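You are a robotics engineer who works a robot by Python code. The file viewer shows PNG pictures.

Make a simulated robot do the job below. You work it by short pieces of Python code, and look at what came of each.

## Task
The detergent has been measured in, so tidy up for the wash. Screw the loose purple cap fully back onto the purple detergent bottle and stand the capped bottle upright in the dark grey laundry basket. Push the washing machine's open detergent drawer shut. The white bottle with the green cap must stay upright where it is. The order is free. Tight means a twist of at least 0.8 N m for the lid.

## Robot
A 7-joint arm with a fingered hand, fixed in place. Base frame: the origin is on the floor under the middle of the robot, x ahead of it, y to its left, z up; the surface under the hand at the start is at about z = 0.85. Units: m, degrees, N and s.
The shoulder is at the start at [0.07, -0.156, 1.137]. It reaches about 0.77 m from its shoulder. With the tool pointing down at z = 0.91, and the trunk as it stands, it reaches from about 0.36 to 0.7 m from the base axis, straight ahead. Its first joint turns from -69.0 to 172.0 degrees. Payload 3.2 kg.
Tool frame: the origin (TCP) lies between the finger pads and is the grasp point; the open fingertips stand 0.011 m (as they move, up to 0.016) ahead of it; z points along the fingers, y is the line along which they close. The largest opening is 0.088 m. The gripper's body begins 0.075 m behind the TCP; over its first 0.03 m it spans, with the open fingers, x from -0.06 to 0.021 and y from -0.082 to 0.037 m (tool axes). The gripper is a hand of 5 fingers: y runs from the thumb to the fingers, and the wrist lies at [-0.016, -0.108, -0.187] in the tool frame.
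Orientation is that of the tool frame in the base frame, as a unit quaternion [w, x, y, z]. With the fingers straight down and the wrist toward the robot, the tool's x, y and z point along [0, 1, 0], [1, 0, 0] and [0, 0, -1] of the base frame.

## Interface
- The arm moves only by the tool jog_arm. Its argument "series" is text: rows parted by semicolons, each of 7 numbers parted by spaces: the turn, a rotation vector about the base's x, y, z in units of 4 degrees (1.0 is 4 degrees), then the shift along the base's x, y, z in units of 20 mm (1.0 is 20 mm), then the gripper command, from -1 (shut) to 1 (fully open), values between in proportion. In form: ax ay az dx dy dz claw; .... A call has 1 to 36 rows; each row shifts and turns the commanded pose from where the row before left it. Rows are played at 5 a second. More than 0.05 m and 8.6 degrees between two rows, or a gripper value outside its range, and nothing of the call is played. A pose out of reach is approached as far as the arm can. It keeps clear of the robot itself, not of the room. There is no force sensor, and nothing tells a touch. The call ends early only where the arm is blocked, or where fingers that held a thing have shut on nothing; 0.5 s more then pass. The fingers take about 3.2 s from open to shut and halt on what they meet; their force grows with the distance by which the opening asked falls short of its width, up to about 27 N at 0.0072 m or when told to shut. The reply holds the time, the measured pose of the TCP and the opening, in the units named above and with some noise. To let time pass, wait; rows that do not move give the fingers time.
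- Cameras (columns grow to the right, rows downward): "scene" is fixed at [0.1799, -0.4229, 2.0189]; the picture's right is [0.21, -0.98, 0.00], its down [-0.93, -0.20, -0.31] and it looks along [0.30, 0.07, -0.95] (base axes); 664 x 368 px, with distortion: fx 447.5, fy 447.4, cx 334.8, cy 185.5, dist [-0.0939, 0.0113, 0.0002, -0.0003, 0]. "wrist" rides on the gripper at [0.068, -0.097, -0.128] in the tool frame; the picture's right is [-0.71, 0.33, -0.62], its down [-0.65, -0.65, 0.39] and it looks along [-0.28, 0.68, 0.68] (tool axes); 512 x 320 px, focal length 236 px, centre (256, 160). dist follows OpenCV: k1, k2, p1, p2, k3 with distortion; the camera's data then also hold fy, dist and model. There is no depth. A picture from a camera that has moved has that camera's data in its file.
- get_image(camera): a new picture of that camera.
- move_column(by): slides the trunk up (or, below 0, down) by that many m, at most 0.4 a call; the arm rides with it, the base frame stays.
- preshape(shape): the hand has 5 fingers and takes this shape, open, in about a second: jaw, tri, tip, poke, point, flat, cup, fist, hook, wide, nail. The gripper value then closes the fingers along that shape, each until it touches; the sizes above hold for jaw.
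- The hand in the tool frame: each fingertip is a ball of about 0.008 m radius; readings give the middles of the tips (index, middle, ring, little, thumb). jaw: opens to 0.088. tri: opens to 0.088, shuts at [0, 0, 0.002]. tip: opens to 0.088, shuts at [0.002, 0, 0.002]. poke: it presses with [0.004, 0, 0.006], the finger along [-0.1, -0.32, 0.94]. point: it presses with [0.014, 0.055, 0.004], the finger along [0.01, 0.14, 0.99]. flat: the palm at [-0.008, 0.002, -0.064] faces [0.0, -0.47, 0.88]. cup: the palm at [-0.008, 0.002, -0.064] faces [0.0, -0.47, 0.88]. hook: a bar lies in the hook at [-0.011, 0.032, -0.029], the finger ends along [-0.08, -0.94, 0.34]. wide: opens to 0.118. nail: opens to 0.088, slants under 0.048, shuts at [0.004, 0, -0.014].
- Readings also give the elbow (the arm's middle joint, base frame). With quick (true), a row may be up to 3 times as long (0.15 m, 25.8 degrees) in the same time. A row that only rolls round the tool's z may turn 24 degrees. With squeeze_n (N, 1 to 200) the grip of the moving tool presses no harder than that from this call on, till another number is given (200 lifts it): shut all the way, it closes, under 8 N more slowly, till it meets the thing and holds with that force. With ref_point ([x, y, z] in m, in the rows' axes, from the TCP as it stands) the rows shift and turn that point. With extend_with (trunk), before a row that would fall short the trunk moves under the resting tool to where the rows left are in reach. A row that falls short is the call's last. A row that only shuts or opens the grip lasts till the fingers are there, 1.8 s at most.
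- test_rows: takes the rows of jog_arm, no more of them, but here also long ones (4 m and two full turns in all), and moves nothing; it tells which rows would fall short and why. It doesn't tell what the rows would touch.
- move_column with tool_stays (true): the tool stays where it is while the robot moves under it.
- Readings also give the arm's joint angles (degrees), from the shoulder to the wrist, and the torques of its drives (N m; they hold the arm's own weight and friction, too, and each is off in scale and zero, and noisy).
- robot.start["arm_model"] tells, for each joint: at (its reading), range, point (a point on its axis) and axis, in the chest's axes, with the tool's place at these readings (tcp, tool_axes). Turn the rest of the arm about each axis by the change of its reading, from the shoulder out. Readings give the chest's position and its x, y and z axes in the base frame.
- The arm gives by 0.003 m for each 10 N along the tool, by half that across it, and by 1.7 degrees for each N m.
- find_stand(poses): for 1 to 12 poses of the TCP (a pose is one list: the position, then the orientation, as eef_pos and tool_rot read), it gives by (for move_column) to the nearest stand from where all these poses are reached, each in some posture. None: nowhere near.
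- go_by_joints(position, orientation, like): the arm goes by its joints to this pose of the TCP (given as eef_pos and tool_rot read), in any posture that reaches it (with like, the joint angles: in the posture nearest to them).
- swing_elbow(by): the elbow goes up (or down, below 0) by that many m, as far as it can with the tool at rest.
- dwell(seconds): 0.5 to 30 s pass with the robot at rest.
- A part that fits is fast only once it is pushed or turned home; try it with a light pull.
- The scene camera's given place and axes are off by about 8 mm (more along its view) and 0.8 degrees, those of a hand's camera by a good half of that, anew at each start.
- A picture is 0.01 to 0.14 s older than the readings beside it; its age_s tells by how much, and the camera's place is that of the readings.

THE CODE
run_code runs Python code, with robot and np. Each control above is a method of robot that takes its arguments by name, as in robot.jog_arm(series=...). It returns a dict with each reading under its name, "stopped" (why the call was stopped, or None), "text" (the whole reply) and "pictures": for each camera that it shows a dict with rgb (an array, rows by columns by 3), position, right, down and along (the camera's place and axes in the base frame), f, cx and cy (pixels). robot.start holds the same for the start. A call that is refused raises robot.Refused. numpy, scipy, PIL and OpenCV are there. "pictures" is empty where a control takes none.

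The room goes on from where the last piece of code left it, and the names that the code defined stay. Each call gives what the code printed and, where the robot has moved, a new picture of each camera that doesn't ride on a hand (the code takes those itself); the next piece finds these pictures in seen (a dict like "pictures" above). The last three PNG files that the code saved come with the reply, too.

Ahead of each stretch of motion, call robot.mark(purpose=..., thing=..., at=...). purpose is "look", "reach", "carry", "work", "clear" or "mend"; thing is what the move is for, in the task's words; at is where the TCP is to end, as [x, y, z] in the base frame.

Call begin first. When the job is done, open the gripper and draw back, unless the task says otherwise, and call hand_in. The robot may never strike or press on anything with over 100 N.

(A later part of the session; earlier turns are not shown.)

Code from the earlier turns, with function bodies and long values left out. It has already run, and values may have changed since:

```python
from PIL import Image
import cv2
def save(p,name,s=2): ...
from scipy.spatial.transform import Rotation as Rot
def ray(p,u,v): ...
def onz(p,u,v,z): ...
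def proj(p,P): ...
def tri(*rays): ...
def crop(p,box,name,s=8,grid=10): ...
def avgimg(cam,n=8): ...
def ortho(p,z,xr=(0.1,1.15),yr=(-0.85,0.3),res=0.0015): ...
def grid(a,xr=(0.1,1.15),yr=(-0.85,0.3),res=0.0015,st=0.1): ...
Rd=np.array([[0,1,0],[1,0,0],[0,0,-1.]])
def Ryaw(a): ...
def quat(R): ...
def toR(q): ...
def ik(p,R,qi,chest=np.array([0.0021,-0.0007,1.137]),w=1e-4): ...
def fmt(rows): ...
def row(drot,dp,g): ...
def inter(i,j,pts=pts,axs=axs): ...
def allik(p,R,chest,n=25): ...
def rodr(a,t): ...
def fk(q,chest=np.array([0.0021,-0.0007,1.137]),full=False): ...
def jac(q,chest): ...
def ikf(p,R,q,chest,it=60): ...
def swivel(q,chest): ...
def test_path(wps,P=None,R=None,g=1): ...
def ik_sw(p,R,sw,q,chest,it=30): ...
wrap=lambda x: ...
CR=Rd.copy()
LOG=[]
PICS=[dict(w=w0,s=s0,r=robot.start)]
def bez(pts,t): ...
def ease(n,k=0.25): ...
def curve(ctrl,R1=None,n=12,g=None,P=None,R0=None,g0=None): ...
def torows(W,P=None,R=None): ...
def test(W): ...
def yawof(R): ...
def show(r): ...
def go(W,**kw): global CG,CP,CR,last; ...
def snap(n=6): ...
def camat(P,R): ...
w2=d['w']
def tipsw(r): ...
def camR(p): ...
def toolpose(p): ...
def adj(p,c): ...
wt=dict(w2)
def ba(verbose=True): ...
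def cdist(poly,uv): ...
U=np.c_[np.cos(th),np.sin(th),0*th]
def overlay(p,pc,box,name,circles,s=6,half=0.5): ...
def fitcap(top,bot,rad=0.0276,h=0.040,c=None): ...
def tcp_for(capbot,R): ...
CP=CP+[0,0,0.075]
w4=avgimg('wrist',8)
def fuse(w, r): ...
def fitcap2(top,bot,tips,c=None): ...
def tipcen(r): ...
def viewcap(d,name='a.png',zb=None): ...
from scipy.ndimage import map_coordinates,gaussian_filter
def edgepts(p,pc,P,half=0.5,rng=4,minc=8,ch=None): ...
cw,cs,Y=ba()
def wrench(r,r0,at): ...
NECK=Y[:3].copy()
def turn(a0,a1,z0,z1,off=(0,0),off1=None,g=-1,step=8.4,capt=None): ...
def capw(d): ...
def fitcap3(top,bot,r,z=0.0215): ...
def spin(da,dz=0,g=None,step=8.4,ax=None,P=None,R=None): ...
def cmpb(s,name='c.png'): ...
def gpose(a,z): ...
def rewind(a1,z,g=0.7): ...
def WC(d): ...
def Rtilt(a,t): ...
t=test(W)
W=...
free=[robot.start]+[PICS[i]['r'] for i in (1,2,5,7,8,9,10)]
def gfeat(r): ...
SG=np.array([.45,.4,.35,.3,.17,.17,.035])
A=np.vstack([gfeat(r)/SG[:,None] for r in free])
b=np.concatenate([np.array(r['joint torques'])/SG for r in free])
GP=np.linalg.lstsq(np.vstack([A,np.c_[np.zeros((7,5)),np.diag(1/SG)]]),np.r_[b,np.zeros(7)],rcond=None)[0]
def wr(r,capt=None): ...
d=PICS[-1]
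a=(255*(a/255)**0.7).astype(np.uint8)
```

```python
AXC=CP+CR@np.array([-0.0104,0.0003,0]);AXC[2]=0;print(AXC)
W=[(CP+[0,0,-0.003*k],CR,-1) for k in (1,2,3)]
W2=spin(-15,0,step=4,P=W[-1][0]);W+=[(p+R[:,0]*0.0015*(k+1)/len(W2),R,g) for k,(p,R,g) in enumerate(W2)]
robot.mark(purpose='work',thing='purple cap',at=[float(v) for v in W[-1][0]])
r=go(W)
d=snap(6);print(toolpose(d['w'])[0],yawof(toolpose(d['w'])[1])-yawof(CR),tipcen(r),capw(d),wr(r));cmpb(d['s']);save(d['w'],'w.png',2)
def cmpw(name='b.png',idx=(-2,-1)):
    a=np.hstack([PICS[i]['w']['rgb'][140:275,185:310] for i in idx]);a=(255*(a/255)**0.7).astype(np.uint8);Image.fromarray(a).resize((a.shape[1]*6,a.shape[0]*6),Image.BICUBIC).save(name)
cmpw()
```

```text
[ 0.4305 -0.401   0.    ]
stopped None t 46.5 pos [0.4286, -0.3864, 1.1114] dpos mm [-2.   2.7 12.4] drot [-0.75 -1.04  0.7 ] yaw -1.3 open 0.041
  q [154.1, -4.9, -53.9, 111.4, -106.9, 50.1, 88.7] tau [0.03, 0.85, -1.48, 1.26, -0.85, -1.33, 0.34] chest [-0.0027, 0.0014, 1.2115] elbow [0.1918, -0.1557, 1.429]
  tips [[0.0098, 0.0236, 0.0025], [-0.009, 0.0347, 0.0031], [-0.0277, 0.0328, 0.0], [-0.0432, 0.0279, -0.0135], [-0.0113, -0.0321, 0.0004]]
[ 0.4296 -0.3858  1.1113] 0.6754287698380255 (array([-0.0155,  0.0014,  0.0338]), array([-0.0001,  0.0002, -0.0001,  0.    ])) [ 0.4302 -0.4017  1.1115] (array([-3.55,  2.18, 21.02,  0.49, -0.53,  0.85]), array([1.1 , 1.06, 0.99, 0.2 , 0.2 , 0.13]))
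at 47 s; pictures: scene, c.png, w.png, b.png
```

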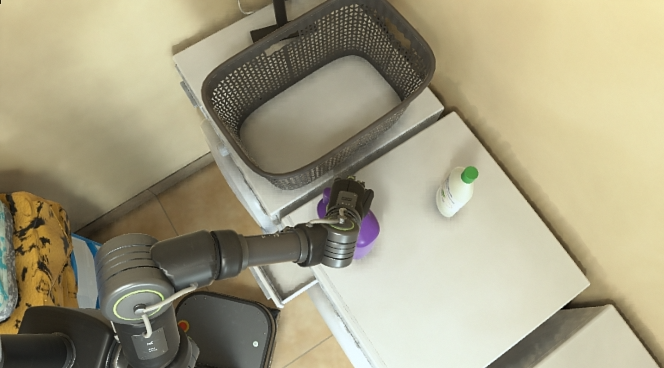

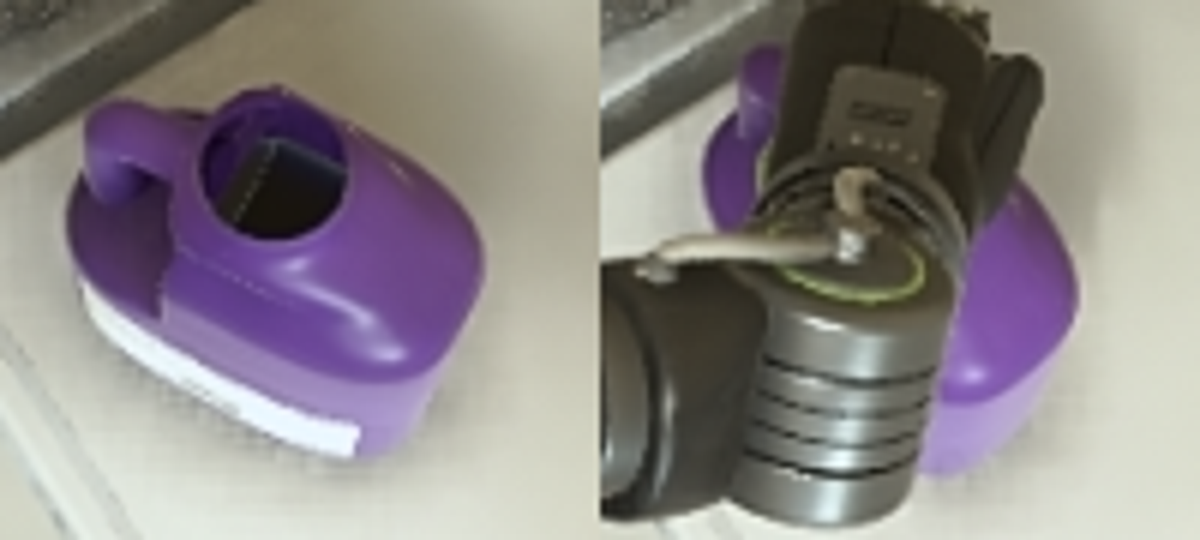

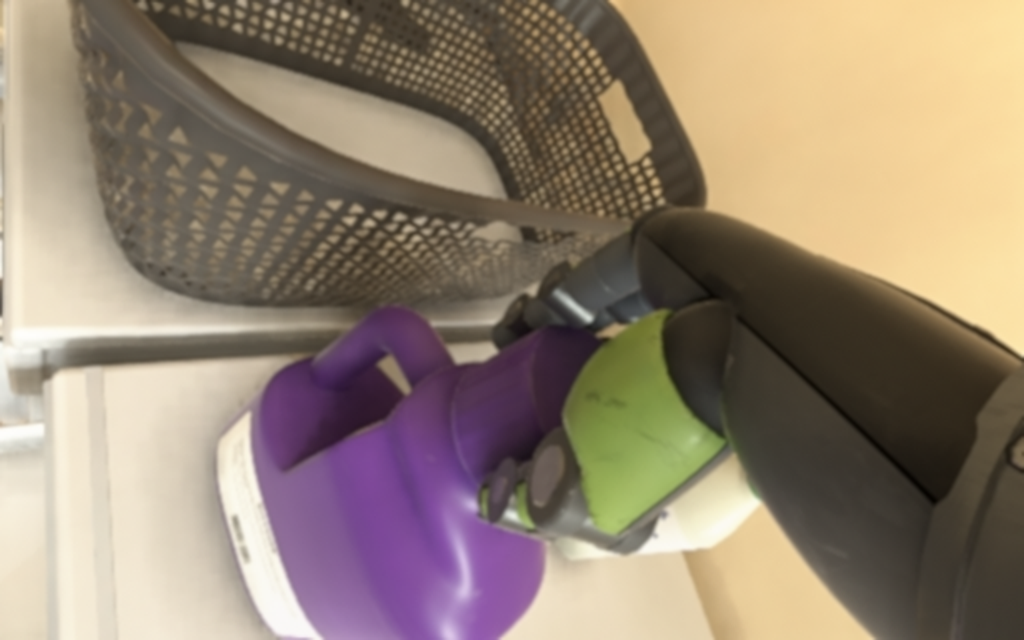

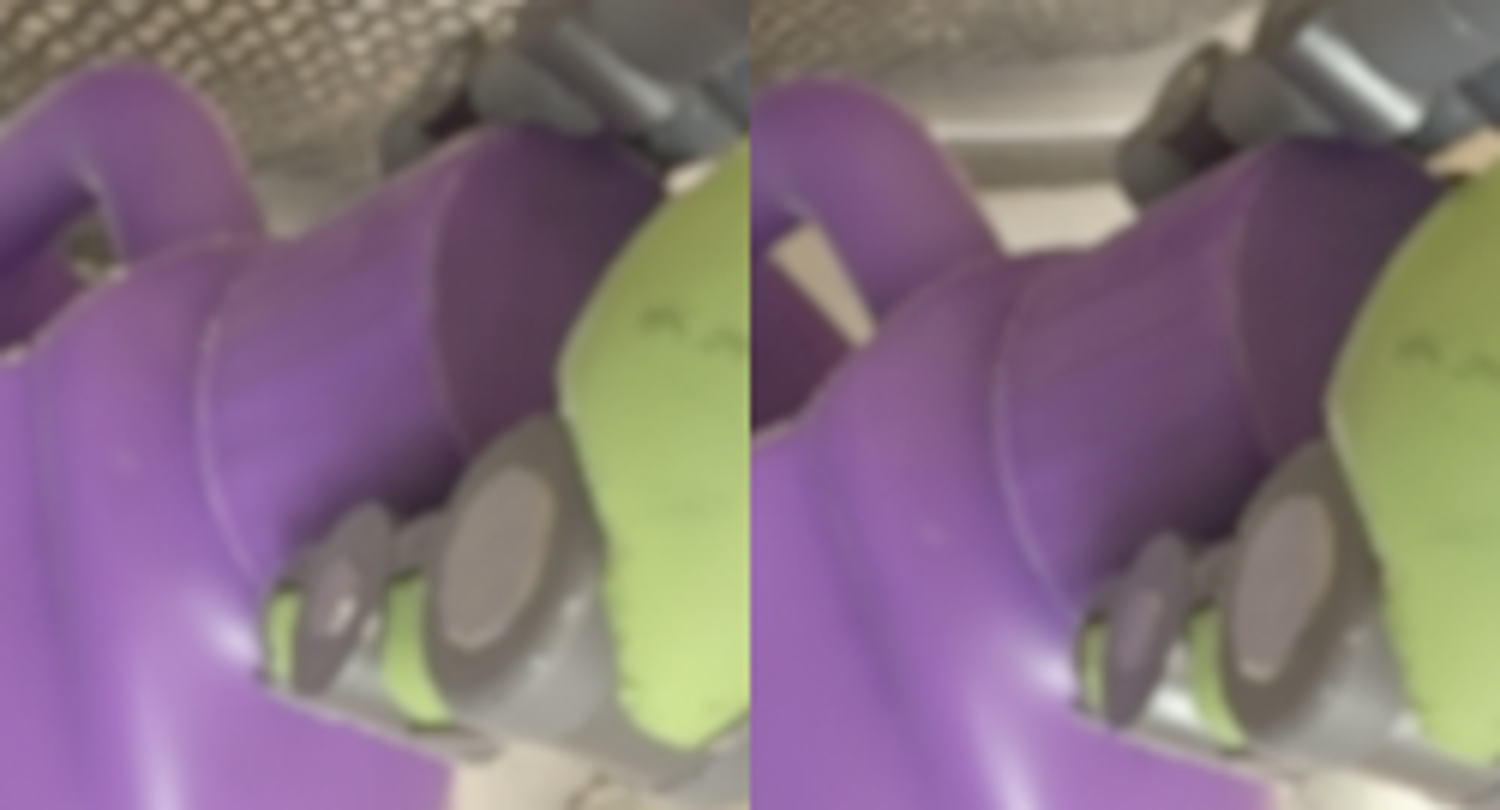

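```python
PICS[-1]['w']=avgimg('wrist',20)
def unwrap(d,cen=None,z0=1.090,z1=1.14,a0=60,a1=260,rad=0.0277):
    C=WC(d);cen=capw(d) if cen is None else cen
    A,Z=np.meshgrid(np.radians(np.arange(a0,a1,0.2)),np.arange(z1,z0,-0.00025))
    P=np.c_[cen[0]+rad*np.cos(A.ravel()),cen[1]+rad*np.sin(A.ravel()),Z.ravel()];uv=proj(C,P)
    a=cv2.remap(d['w']['rgb'].astype(np.float32),uv[:,0].reshape(A.shape).astype(np.float32),uv[:,1].reshape(A.shape).astype(np.float32),cv2.INTER_CUBIC)
    return a
ims=[]
for i in (15,16,17):
    d=PICS[i];y=yawof(toR(d['r']['tool_rot']));a=unwrap(d,a0=45+y,a1=245+y)[:,:1000];g=np.log(a.sum(2)+10);g=g-gaussian_filter(g,25);ims.append(np.clip(128+g*1200,0,255).astype(np.uint8))
Image.fromarray(np.vstack(ims)).save('a.png')
ims=[grid(ortho(WC(PICS[i]),0.947,(0.33,0.53),(-0.50,-0.29),0.0004),(0.33,0.53),(-0.50,-0.29),0.0004,0.02) for i in (1,16,17)]
Image.fromarray(np.hstack(ims)).save('b.png')
for cp,cr,r in LOG:
    print(np.round((np.array(r['eef_pos'])-cp)*1e3,1),np.round(np.degrees(Rot.from_matrix(toR(r['tool_rot'])@cr.T).as_rotvec()),2),np.round(np.array(r['joint torques'])-gfeat(r)@GP,2),np.round(np.degrees(Rot.from_matrix(np.array(r['chest axes']).T).as_rotvec()),2),r['chest position'])
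```

```text
[0.2 0.9 1.6] [ 0.08  0.08 -0.08] [-0.63  1.15 -0.33 -0.1  -0.17  0.15  0.04] [ 0.11  0.01 -0.  ] [0.0004, -0.0031, 1.1357]
[-2.5 -0.4  0.5] [ 0.24 -0.08  0.16] [-1.26  1.34 -0.3   0.46 -0.07  0.03  0.  ] [0.14 0.   0.  ] [0.0001, -0.0029, 1.1369]
[-0.2  0.   0.5] [0.16 0.   0.  ] [-1.83  2.07 -0.28  0.01 -0.26 -0.14  0.  ] [ 0.11 -0.01  0.01] [-0.0006, -0.0031, 1.1376]
[-1.8 -2.1  7. ] [-0.34 -0.46  0.06] [-2.22  0.03  2.49  1.6   0.19 -0.18 -0.08] [ 0.13 -0.08 -0.03] [-0.0021, -0.0026, 1.212]
[-0.9  0.7  1.7] [-0.11 -0.   -0.05] [ 1.61 -0.07 -0.24  0.05 -0.17  0.13  0.  ] [0.1  0.04 0.  ] [0.0008, -0.0031, 1.2119]
[-3.6  2.   9.3] [-0.91 -0.59  0.06] [-5.25  1.59  1.3   2.72 -0.44 -1.21 -0.05] [ 0.02 -0.11 -0.01] [-0.0016, -0.0003, 1.2123]
[-0.9  2.3  0.8] [ 0.3   0.12 -0.05] [ 0.32  0.11 -0.41 -0.47  0.04 -0.19 -0.07] [0.07 0.   0.  ] [0.0006, -0.0021, 1.2114]
[-1.3  0.1  0.3] [-0.06  0.06 -0.06] [ 1.03 -0.44 -0.01  0.03  0.07  0.12  0.03] [0.09 0.02 0.  ] [0.001, -0.0026, 1.2114]
[-0.9  1.   0.7] [-0.12  0.21 -0.06] [ 0.32  0.02  0.26  0.2   0.24 -0.   -0.01] [ 0.09  0.01 -0.  ] [0.0009, -0.0026, 1.2118]
[-0.5  0.9  0.7] [-0.06  0.06 -0.06] [ 0.24 -0.08  0.57 -0.07  0.23 -0.11 -0.01] [ 0.1  -0.02  0.  ] [0.0003, -0.0026, 1.2118]
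[-1.2  0.7  6. ] [-0.17  0.11 -0.06] [-2.74  0.63  1.48  0.86 -0.17 -0.22 -0.03] [ 0.06 -0.05  0.  ] [-0.001, -0.0005, 1.2125]
[-0.1  1.6  4.1] [0.09 0.05 0.03] [-3.85  0.14  1.02  2.42 -0.46  0.53  0.05] [ 0.02 -0.02 -0.01] [-0.0008, -0.0003, 1.2119]
[-0.8  1.3  0.9] [-0.23 -0.    0.06] [ 1.18  0.34  0.11 -0.4   0.01  0.03 -0.04] [0.07 0.02 0.  ] [0.0007, -0.0017, 1.2103]
[-1.4 -0.1  2.9] [ 0.11 -0.2   0.18] [-2.21 -0.62  1.32  1.94 -0.32  0.56  0.06] [ 0.06 -0.   -0.01] [0.0002, -0.0016, 1.2102]
[-1.5  0.5 -1. ] [-0.23 -0.23 -0.29] [ 1.72 -0.12  0.43 -0.11  0.25  0.12 -0.04] [ 0.09  0.02 -0.01] [-0.0004, -0.0016, 1.2123]
[1.8 0.2 7. ] [-0.61 -0.4   0.81] [-4.53  2.34  0.45  3.81 -1.   -0.3   0.28] [ 0.01 -0.05 -0.01] [-0.0014, -0.0014, 1.2108]
[-2.   2.7 12.4] [-0.75 -1.04  0.7 ] [-9.46  2.86  1.74  5.37 -1.57 -1.37  0.31] [-0.1  -0.11  0.01] [-0.0027, 0.0014, 1.2115]
at 47 s; pictures: a.png, b.png
```

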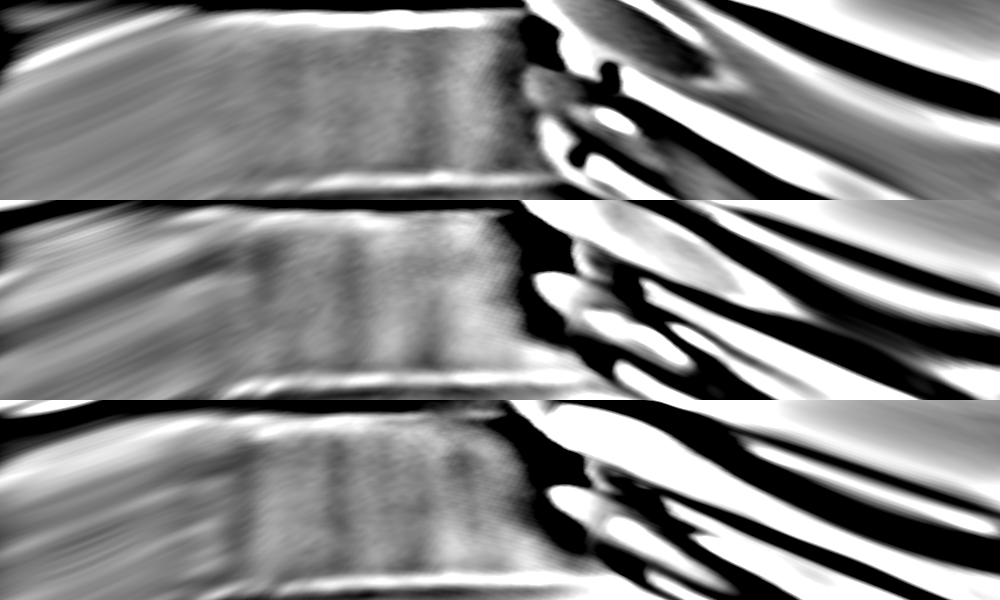

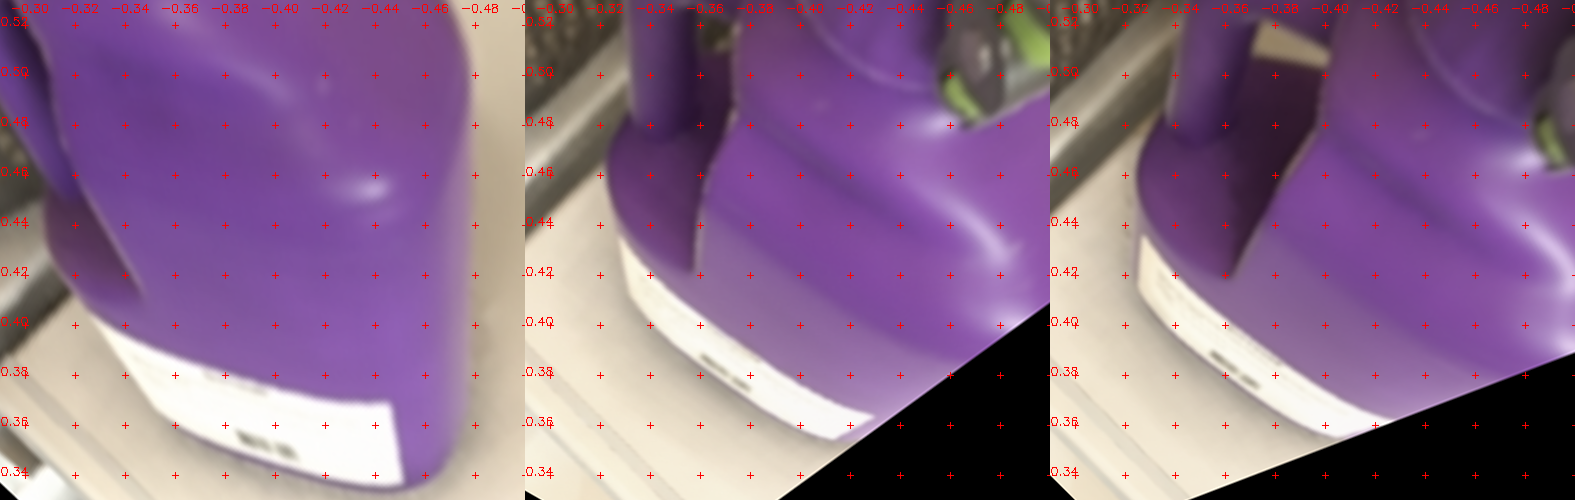

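```python
def side(img,x0,res=0.00025,yr=(-0.09,0.09),zr=(-0.11,0.03)):
    C=adj(wt,cw);Yg,Zg=np.meshgrid(np.arange(yr[0],yr[1],res),np.arange(zr[0],zr[1],res))
    uv=proj(C,np.c_[np.full(Yg.size,x0),Yg.ravel(),Zg.ravel()])-.5
    a=cv2.remap((255*(img/255)**0.7).astype(np.uint8),uv[:,0].reshape(Yg.shape).astype(np.float32),uv[:,1].reshape(Yg.shape).astype(np.float32),cv2.INTER_CUBIC)
    for y in np.arange(yr[0]+.01,yr[1],0.01):
        c=int((y-yr[0])/res);cv2.putText(a,'%d'%round(y*1000),(c-10,12),0,0.4,(255,0,0),1)
        for z in np.arange(zr[0]+.01,zr[1],0.01):
            rr=int((z-zr[0])/res);cv2.circle(a,(c,rr),1,(255,0,0),-1)
            if y<yr[0]+.015:cv2.putText(a,'%d'%round(z*1000),(0,rr+4),0,0.4,(255,0,0),1)
    return a
Image.fromarray(np.hstack([side(w2['rgb'],0.010),side(w2['rgb'],0.0)])).save('a.png')
Image.fromarray(np.hstack([side(w4['rgb'],0.010),side(w4['rgb'],0.0)])).save('b.png')
ims=[]
for i,box in ((1,(385,235,465,335)),(2,(390,268,470,368)),(4,(315,150,395,250)),(12,(295,160,375,260))):
    a=PICS[i]['s']['rgb'][box[1]:box[3],box[0]:box[2]];ims.append((255*(a/255)**0.6).astype(np.uint8))
a=np.hstack(ims);Image.fromarray(a).resize((a.shape[1]*6,a.shape[0]*6),Image.BICUBIC).save('c.png')
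```

```text
at 47 s; pictures: a.png, b.png, c.png
```

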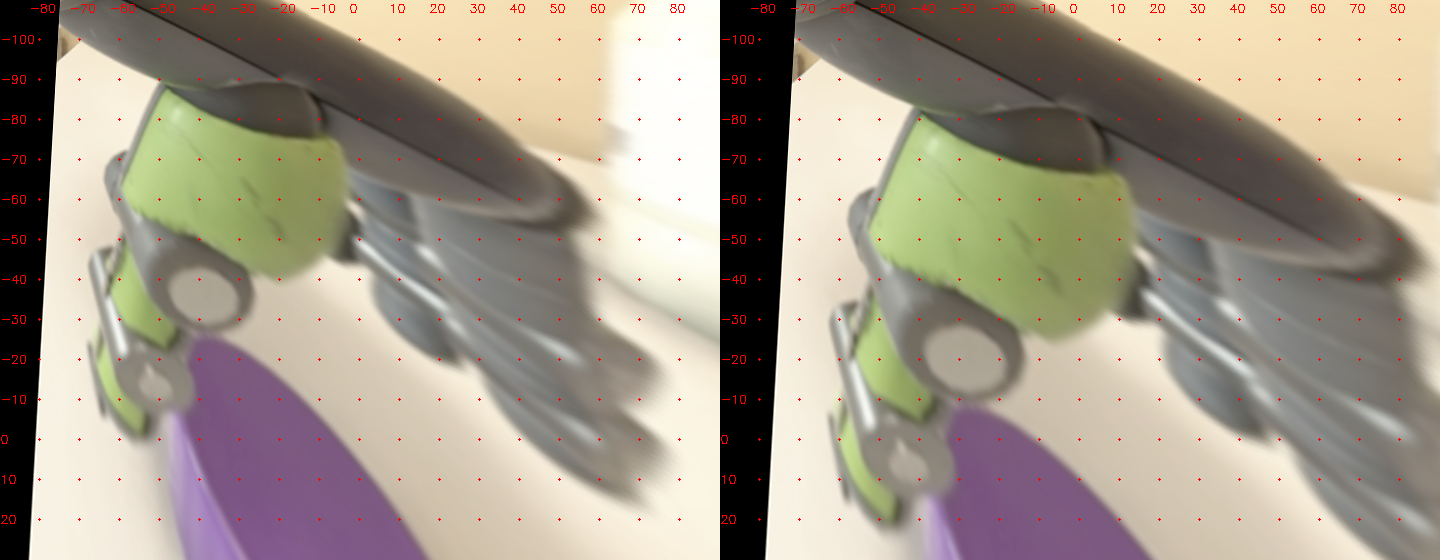

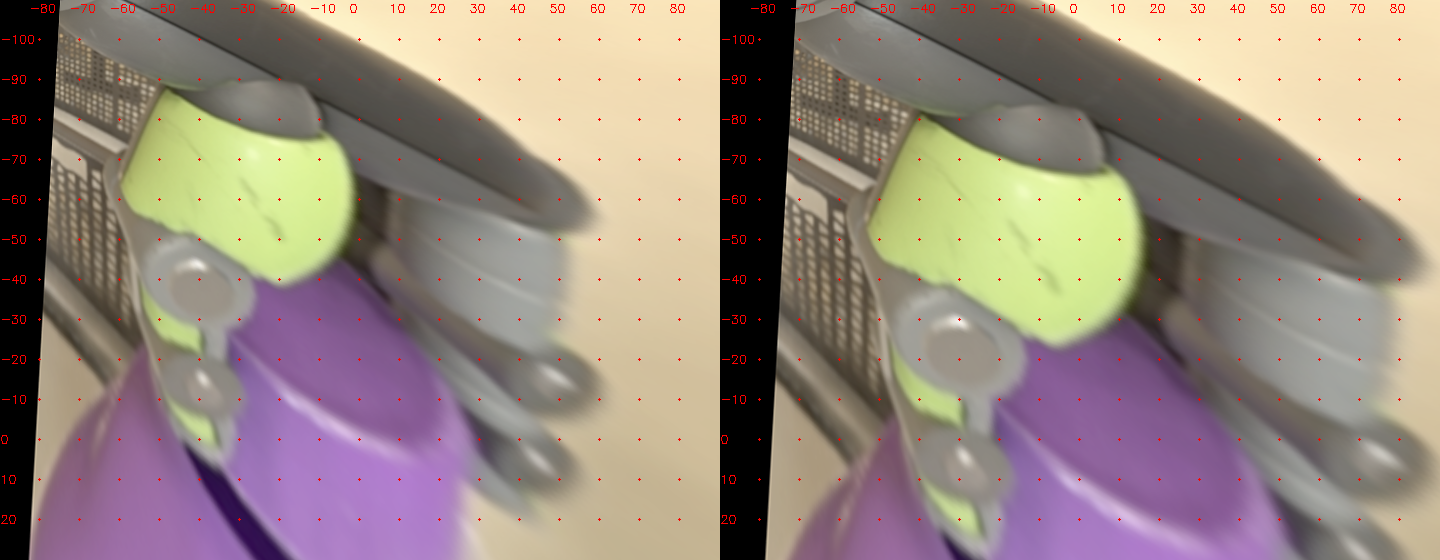

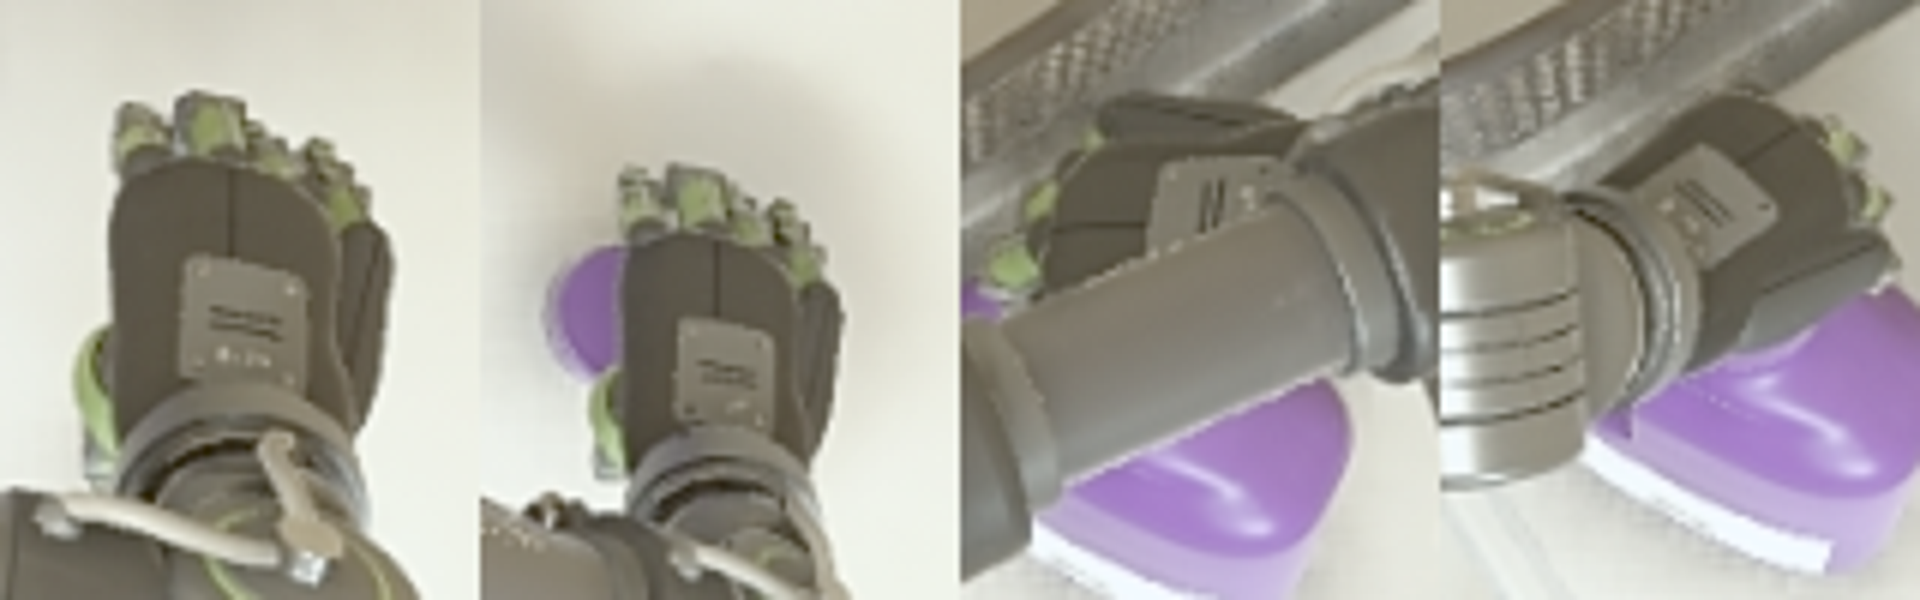

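```python
def vplane(C,ang,cen,res=0.0004,sr=(-0.11,0.11),zr=(0.98,1.16)):
    S,Z=np.meshgrid(np.arange(sr[0],sr[1],res),np.arange(zr[1],zr[0],-res));e=np.array([np.cos(np.radians(ang)),np.sin(np.radians(ang))])
    uv=proj(C,np.c_[cen[0]+S.ravel()*e[0],cen[1]+S.ravel()*e[1],Z.ravel()])
    a=cv2.remap(C['rgb'],uv[:,0].reshape(S.shape).astype(np.float32),uv[:,1].reshape(S.shape).astype(np.float32),cv2.INTER_CUBIC)
    for s in np.arange(sr[0]+.01,sr[1],0.02):
        c=int((s-sr[0])/res);cv2.putText(a,'%d'%round(s*1000),(c-10,12),0,0.4,(255,0,0),1)
        for z in np.arange(zr[0]+.01,zr[1],0.01):
            rr=int((zr[1]-z)/res);cv2.circle(a,(c,rr),1,(0,255,0),-1)
            if s<sr[0]+.015:cv2.putText(a,'%d'%round(z*1000),(0,rr+4),0,0.4,(255,0,0),1)
    return a
Image.fromarray(np.hstack([vplane(WC(PICS[1]),73,NECK),vplane(WC(PICS[5]),163,NECK),vplane(WC(PICS[10]),73,NECK)])).save('a.png')
```

```text
at 47 s; pictures: a.png
```

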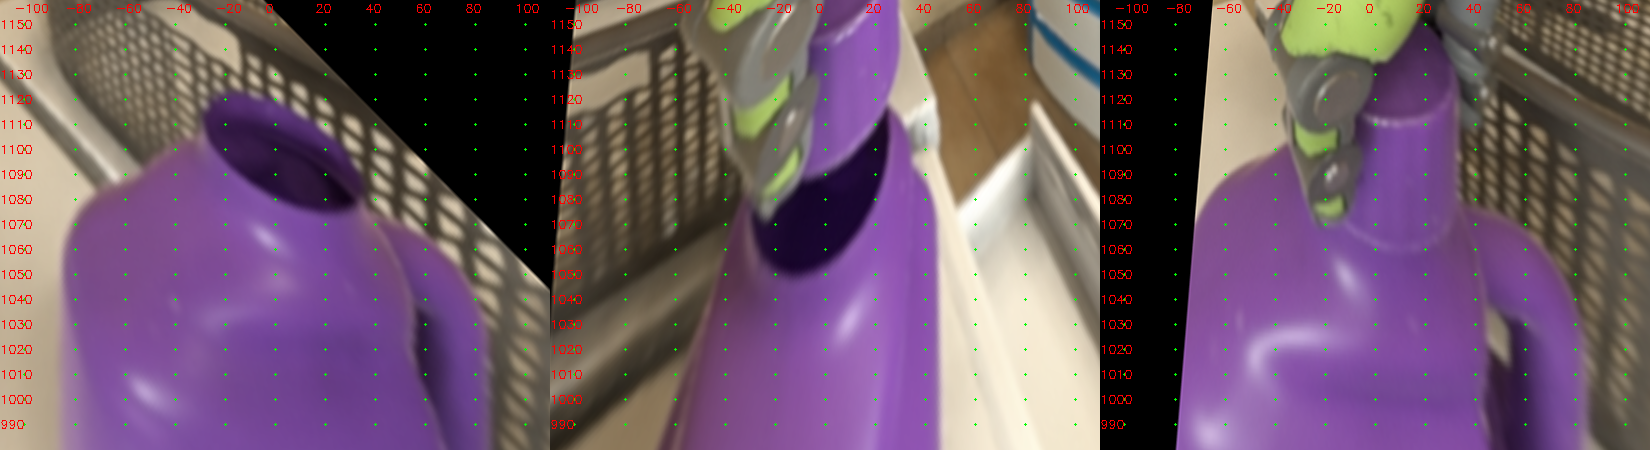

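```python
AXC=np.array([0.4312,-0.4014,0]);GT=np.array([-0.005,-0.002,0])
p,R=gpose(8,1.085)
robot.mark(purpose='reach',thing='purple cap',at=[float(v) for v in p])
r=go([(CP+[0,0.001,0.006],CR,-1),(CP+[0,0.002,0.0115],CR,-1)])
PICS.append(dict(w=avgimg('wrist',3),s=avgimg('scene',3),r=r));print(wr(r))
r=robot.preshape(shape='wide');CG=1.0;last=r;show(r)
d=snap(4);save(d['w'],'w.png',3);cmpb(d['s'])
Image.fromarray(np.hstack([side(d['w']['rgb'],0.015),side(w2['rgb'],0.015)])).save('a.png')
```

```text
stopped None t 47.2 pos [0.4299, -0.3852, 1.1135] dpos mm [-0.7  1.9  3. ] drot [-0.25 -0.24  0.38] yaw -1.6 open 0.041
  q [154.1, -5.9, -54.3, 111.4, -107.7, 50.9, 90.3] tau [8.67, -1.94, -3.61, -2.69, 0.3, 0.16, 0.3] chest [0.001, -0.0023, 1.2108] elbow [0.1943, -0.1547, 1.4281]
  tips [[0.0101, 0.0246, 0.0026], [-0.009, 0.0347, 0.0031], [-0.0286, 0.0318, 0.001], [-0.0432, 0.0279, -0.0135], [-0.0105, -0.0323, 0.0003]]
(array([ 3.1 , -1.92,  0.35,  0.08, -0.12,  0.36]), array([1.09, 1.06, 0.99, 0.2 , 0.2 , 0.13]))
stopped None t 48.3 pos [0.4307, -0.385, 1.1105] dpos mm [ 0.1  2.1 -0. ] drot [-0.08  0.08 -0.11] yaw -2.1 open 0.109
  q [153.7, -6.2, -54.2, 111.6, -107.6, 50.8, 91.0] tau [9.41, -1.71, -3.55, -4.25, 0.61, 0.05, 0.1] chest [-0.0, -0.0025, 1.212] elbow [0.1948, -0.1529, 1.4303]
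  tips [[0.0075, 0.0597, -0.006], [-0.0088, 0.0623, -0.0029], [-0.027, 0.0638, -0.0088], [-0.0469, 0.0545, -0.0257], [-0.0016, -0.0638, -0.0011]]
at 49 s; pictures: scene, w.png, c.png, a.png
```

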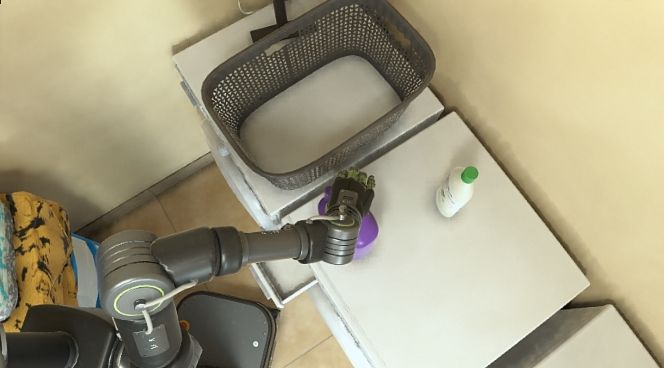

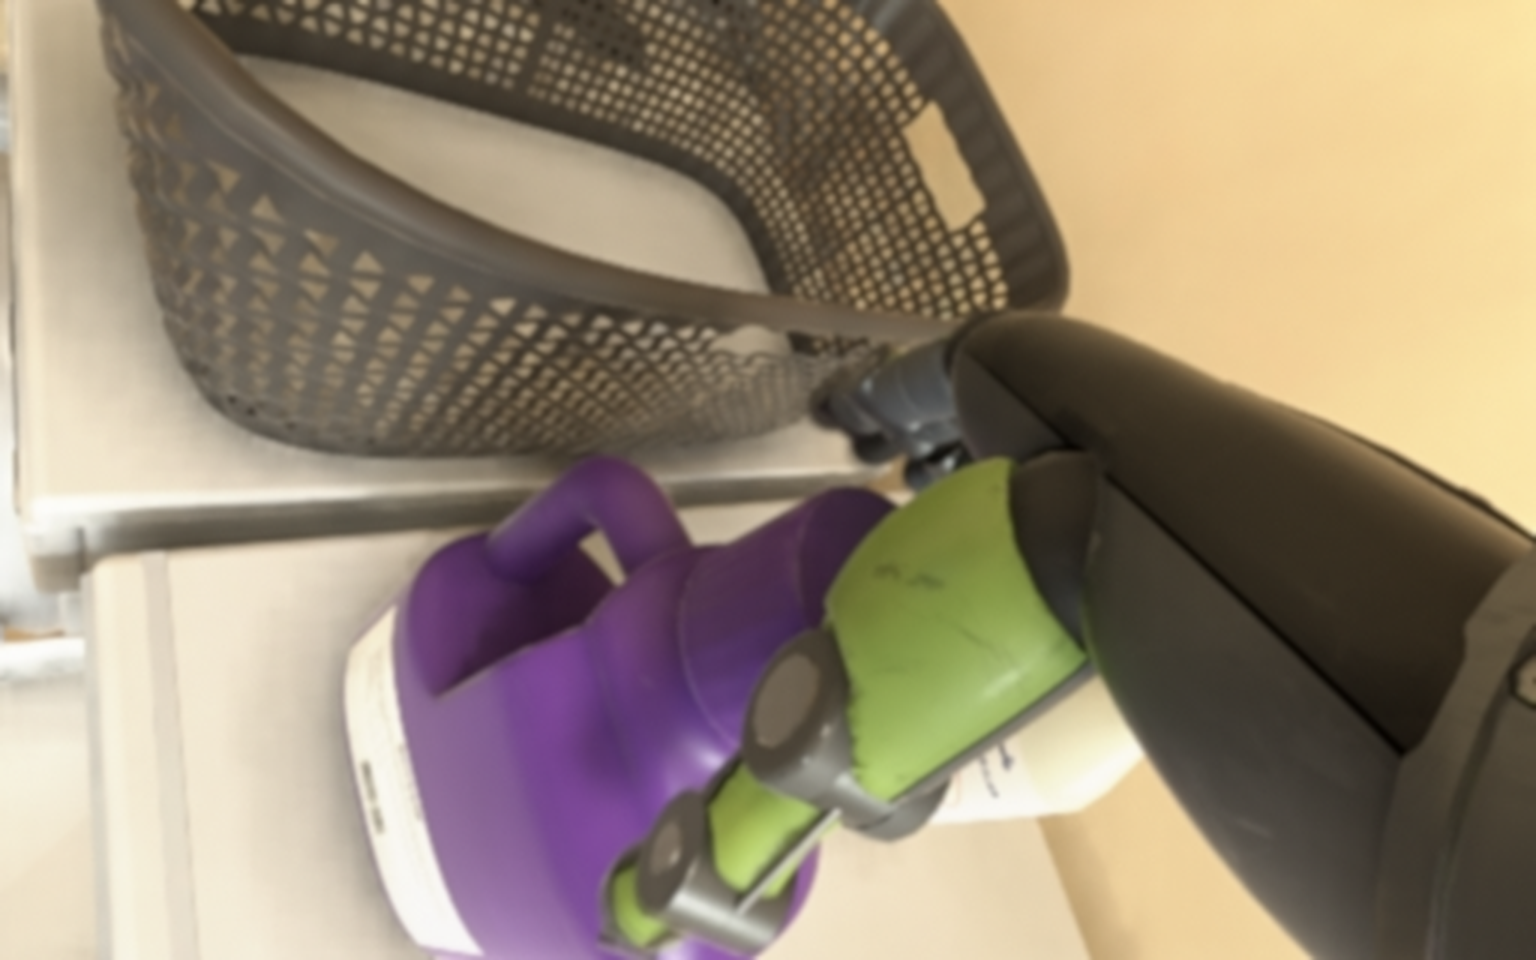

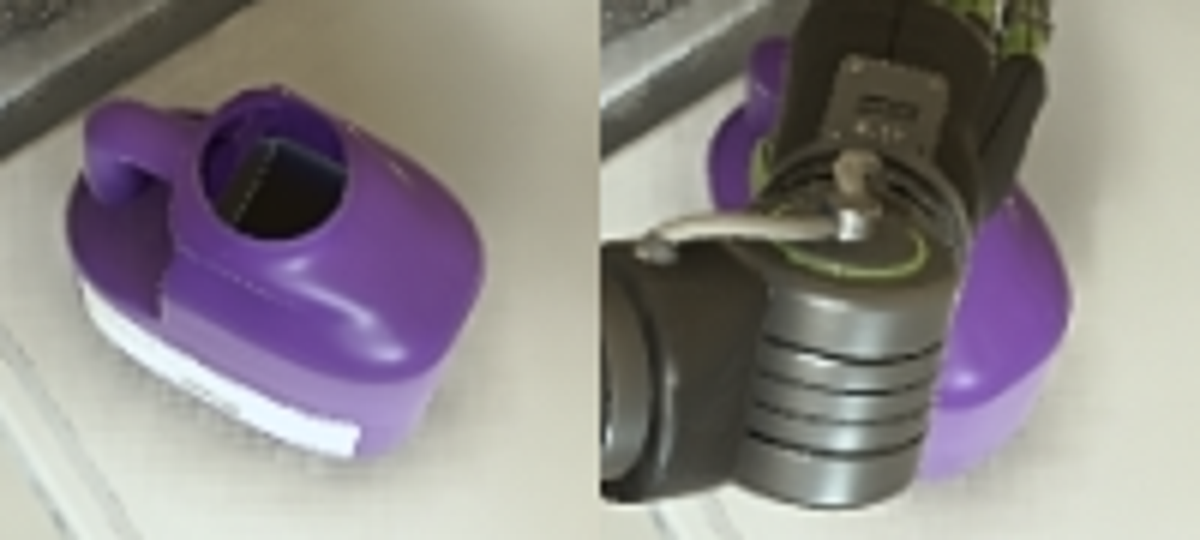

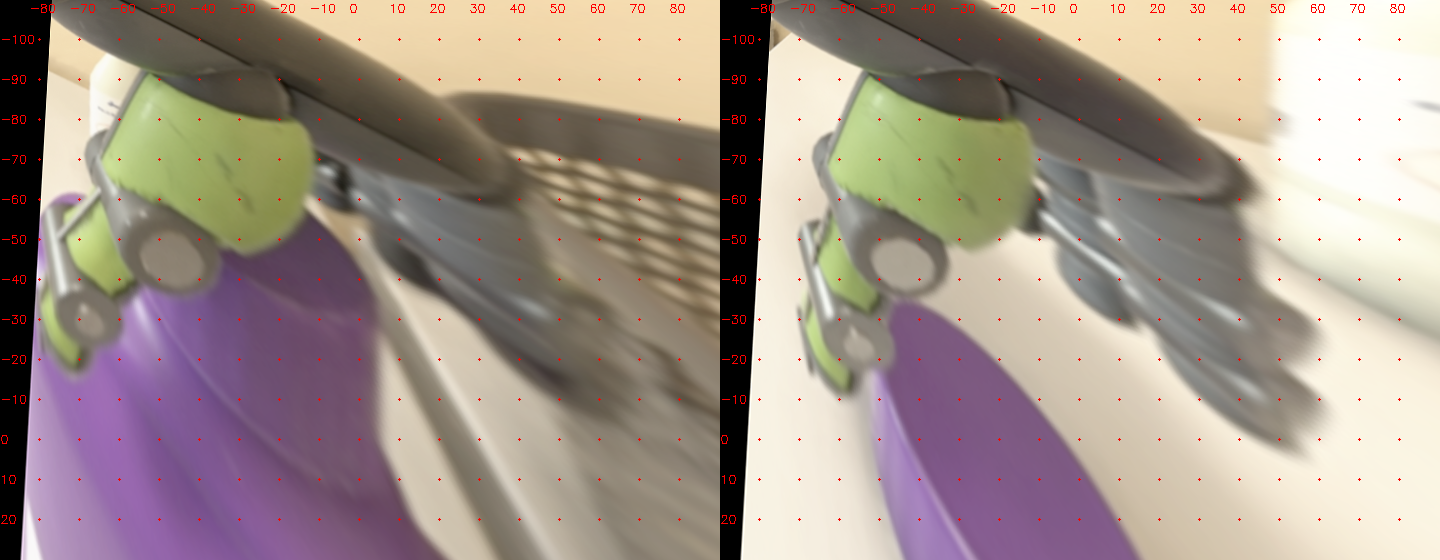

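```python
d=PICS[-1];d['w']=avgimg('wrist',10);C=WC(d)
crop(dict(rgb=(255*(d['w']['rgb']/255)**0.7).astype(np.uint8)),(205,145,310,260),'a.png',8,5)
overlay(d['w'],C,(205,145,310,260),'b.png',[(np.r_[AXC[:2],1.0945]+0.0277*U,(255,255,0)),(np.r_[AXC[:2],1.135]+0.0277*U,(255,255,0))],s=8,half=0)
```

```text
at 49 s; pictures: a.png, b.png
```

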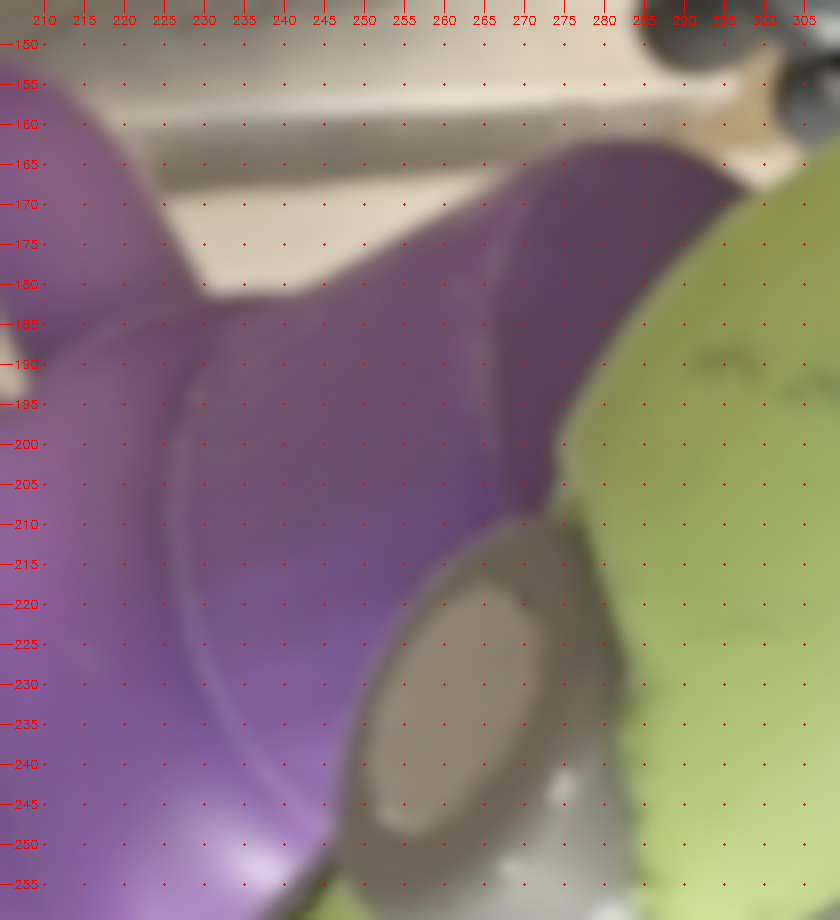

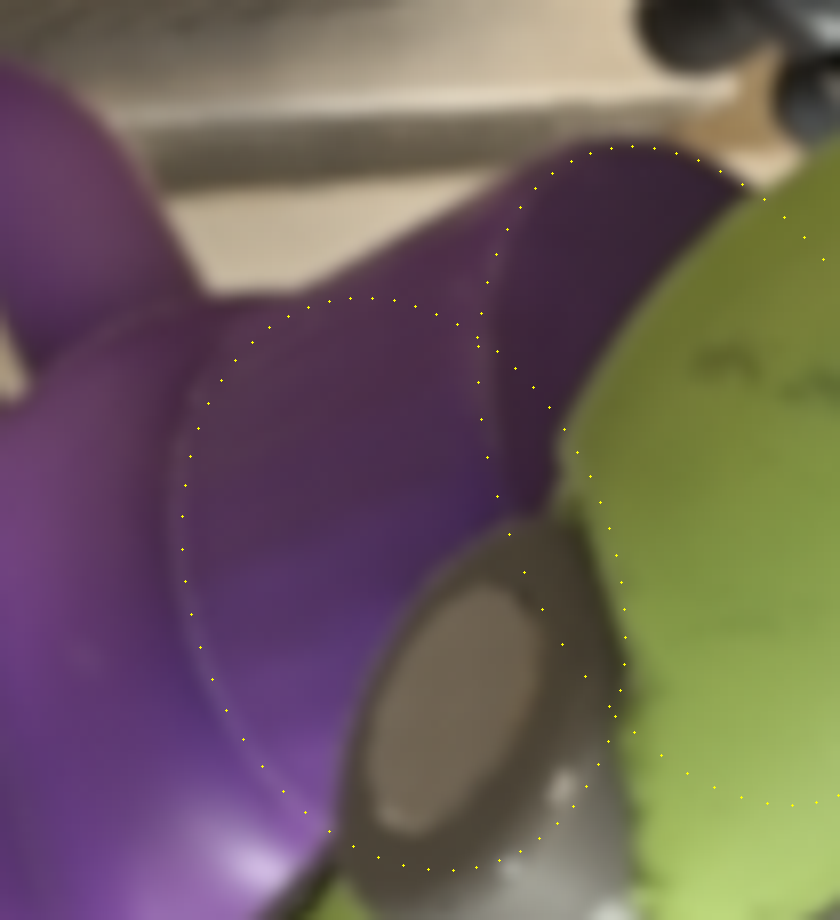

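```python
AXC=np.array([0.4318,-0.4020,0]);GT=np.array([-0.009,-0.002,0])
gw=lambda o:2*o/0.118-1
p1,R1=gpose(10,1.089)
W=curve([p1+[0,0,0.015],p1],R1,n=6,g=gw(0.100))
r=go(W);print(wr(r,np.array([-0.009,-0.002,-0.045])))
d=snap(4);print(toolpose(d['w'])[0]);save(d['w'],'w.png',3)
```

```text
stopped None t 50.5 pos [0.433, -0.3905, 1.0921] dpos mm [0.8 2.3 3.1] drot [ 0.18 -0.15 -0.02] yaw 10.0 open 0.0998
  q [152.5, 3.1, -52.4, 106.1, -110.6, 54.3, 79.7] tau [10.36, -2.65, -3.16, -3.66, 0.63, 0.27, 0.03] chest [0.0004, -0.0025, 1.2125] elbow [0.1992, -0.1918, 1.4226]
  tips [[0.0079, 0.0552, -0.0058], [-0.0102, 0.0575, -0.0004], [-0.0267, 0.0567, -0.0043], [-0.0477, 0.0524, -0.0237], [-0.0007, -0.0591, -0.0005]]
(array([ 2.32, -0.25, -1.14, -0.02,  0.08,  0.01]), array([1.17, 1.16, 0.98, 0.18, 0.19, 0.15]))
[ 0.4335 -0.3917  1.0891]
at 50 s; pictures: scene, w.png
```

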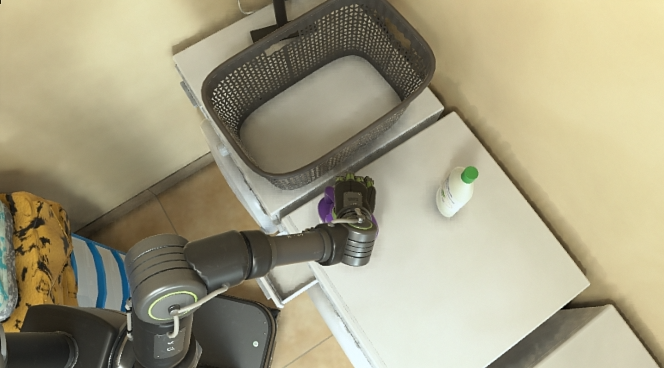

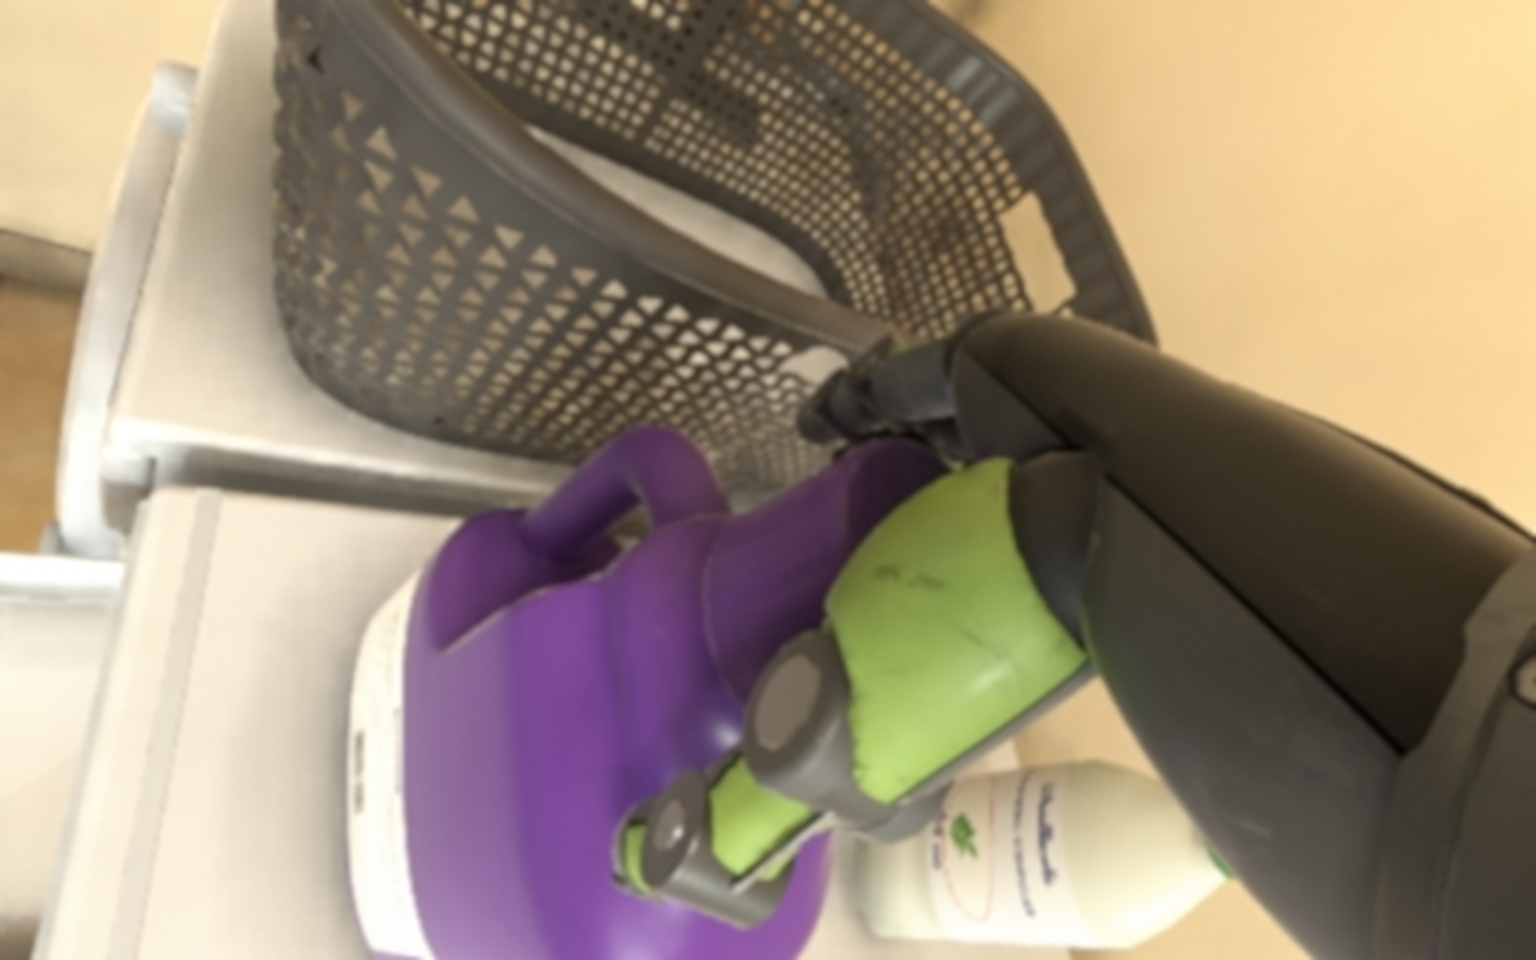

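```python
W=[(CP+[0,0,-0.003*k],CR,gw(0.090)) for k in (1,2,3)]
r=go(W);CD=np.array([-0.010,-0.003,-0.05]);print(wr(r,CD))
d=snap(4);print(toolpose(d['w'])[0])
def viewdeep(d,name='a.png',c=(0.4315,-0.4008)):
    w=dict(rgb=(255*(d['w']['rgb']/255)**0.7).astype(np.uint8))
    overlay(w,WC(d),(105,105,350,320),name,[(np.r_[c,1.0945]+0.0277*U,(255,255,0)),(np.r_[c,1.135]+0.0277*U,(255,255,0))],s=5,half=0)
viewdeep(d)
```

```text
stopped None t 51.7 pos [0.4322, -0.3907, 1.0806] dpos mm [-0.   2.1  0.6] drot [ 0.18 -0.15 -0.02] yaw 10.0 open 0.0892
  q [151.9, 3.9, -51.8, 106.7, -109.5, 53.1, 78.1] tau [10.07, -2.85, -2.77, -3.57, 0.63, 0.24, 0.05] chest [0.0002, -0.0024, 1.2124] elbow [0.2013, -0.195, 1.4226]
  tips [[0.0094, 0.0509, -0.0023], [-0.01, 0.0537, 0.0028], [-0.0269, 0.0522, -0.0012], [-0.0456, 0.048, -0.0209], [-0.0005, -0.0546, 0.0017]]
(array([ 1.39, -0.71, -0.47,  0.03,  0.03,  0.07]), array([1.19, 1.18, 1.01, 0.18, 0.19, 0.15]))
[ 0.4315 -0.3914  1.0788]
at 52 s; pictures: scene, a.png
```

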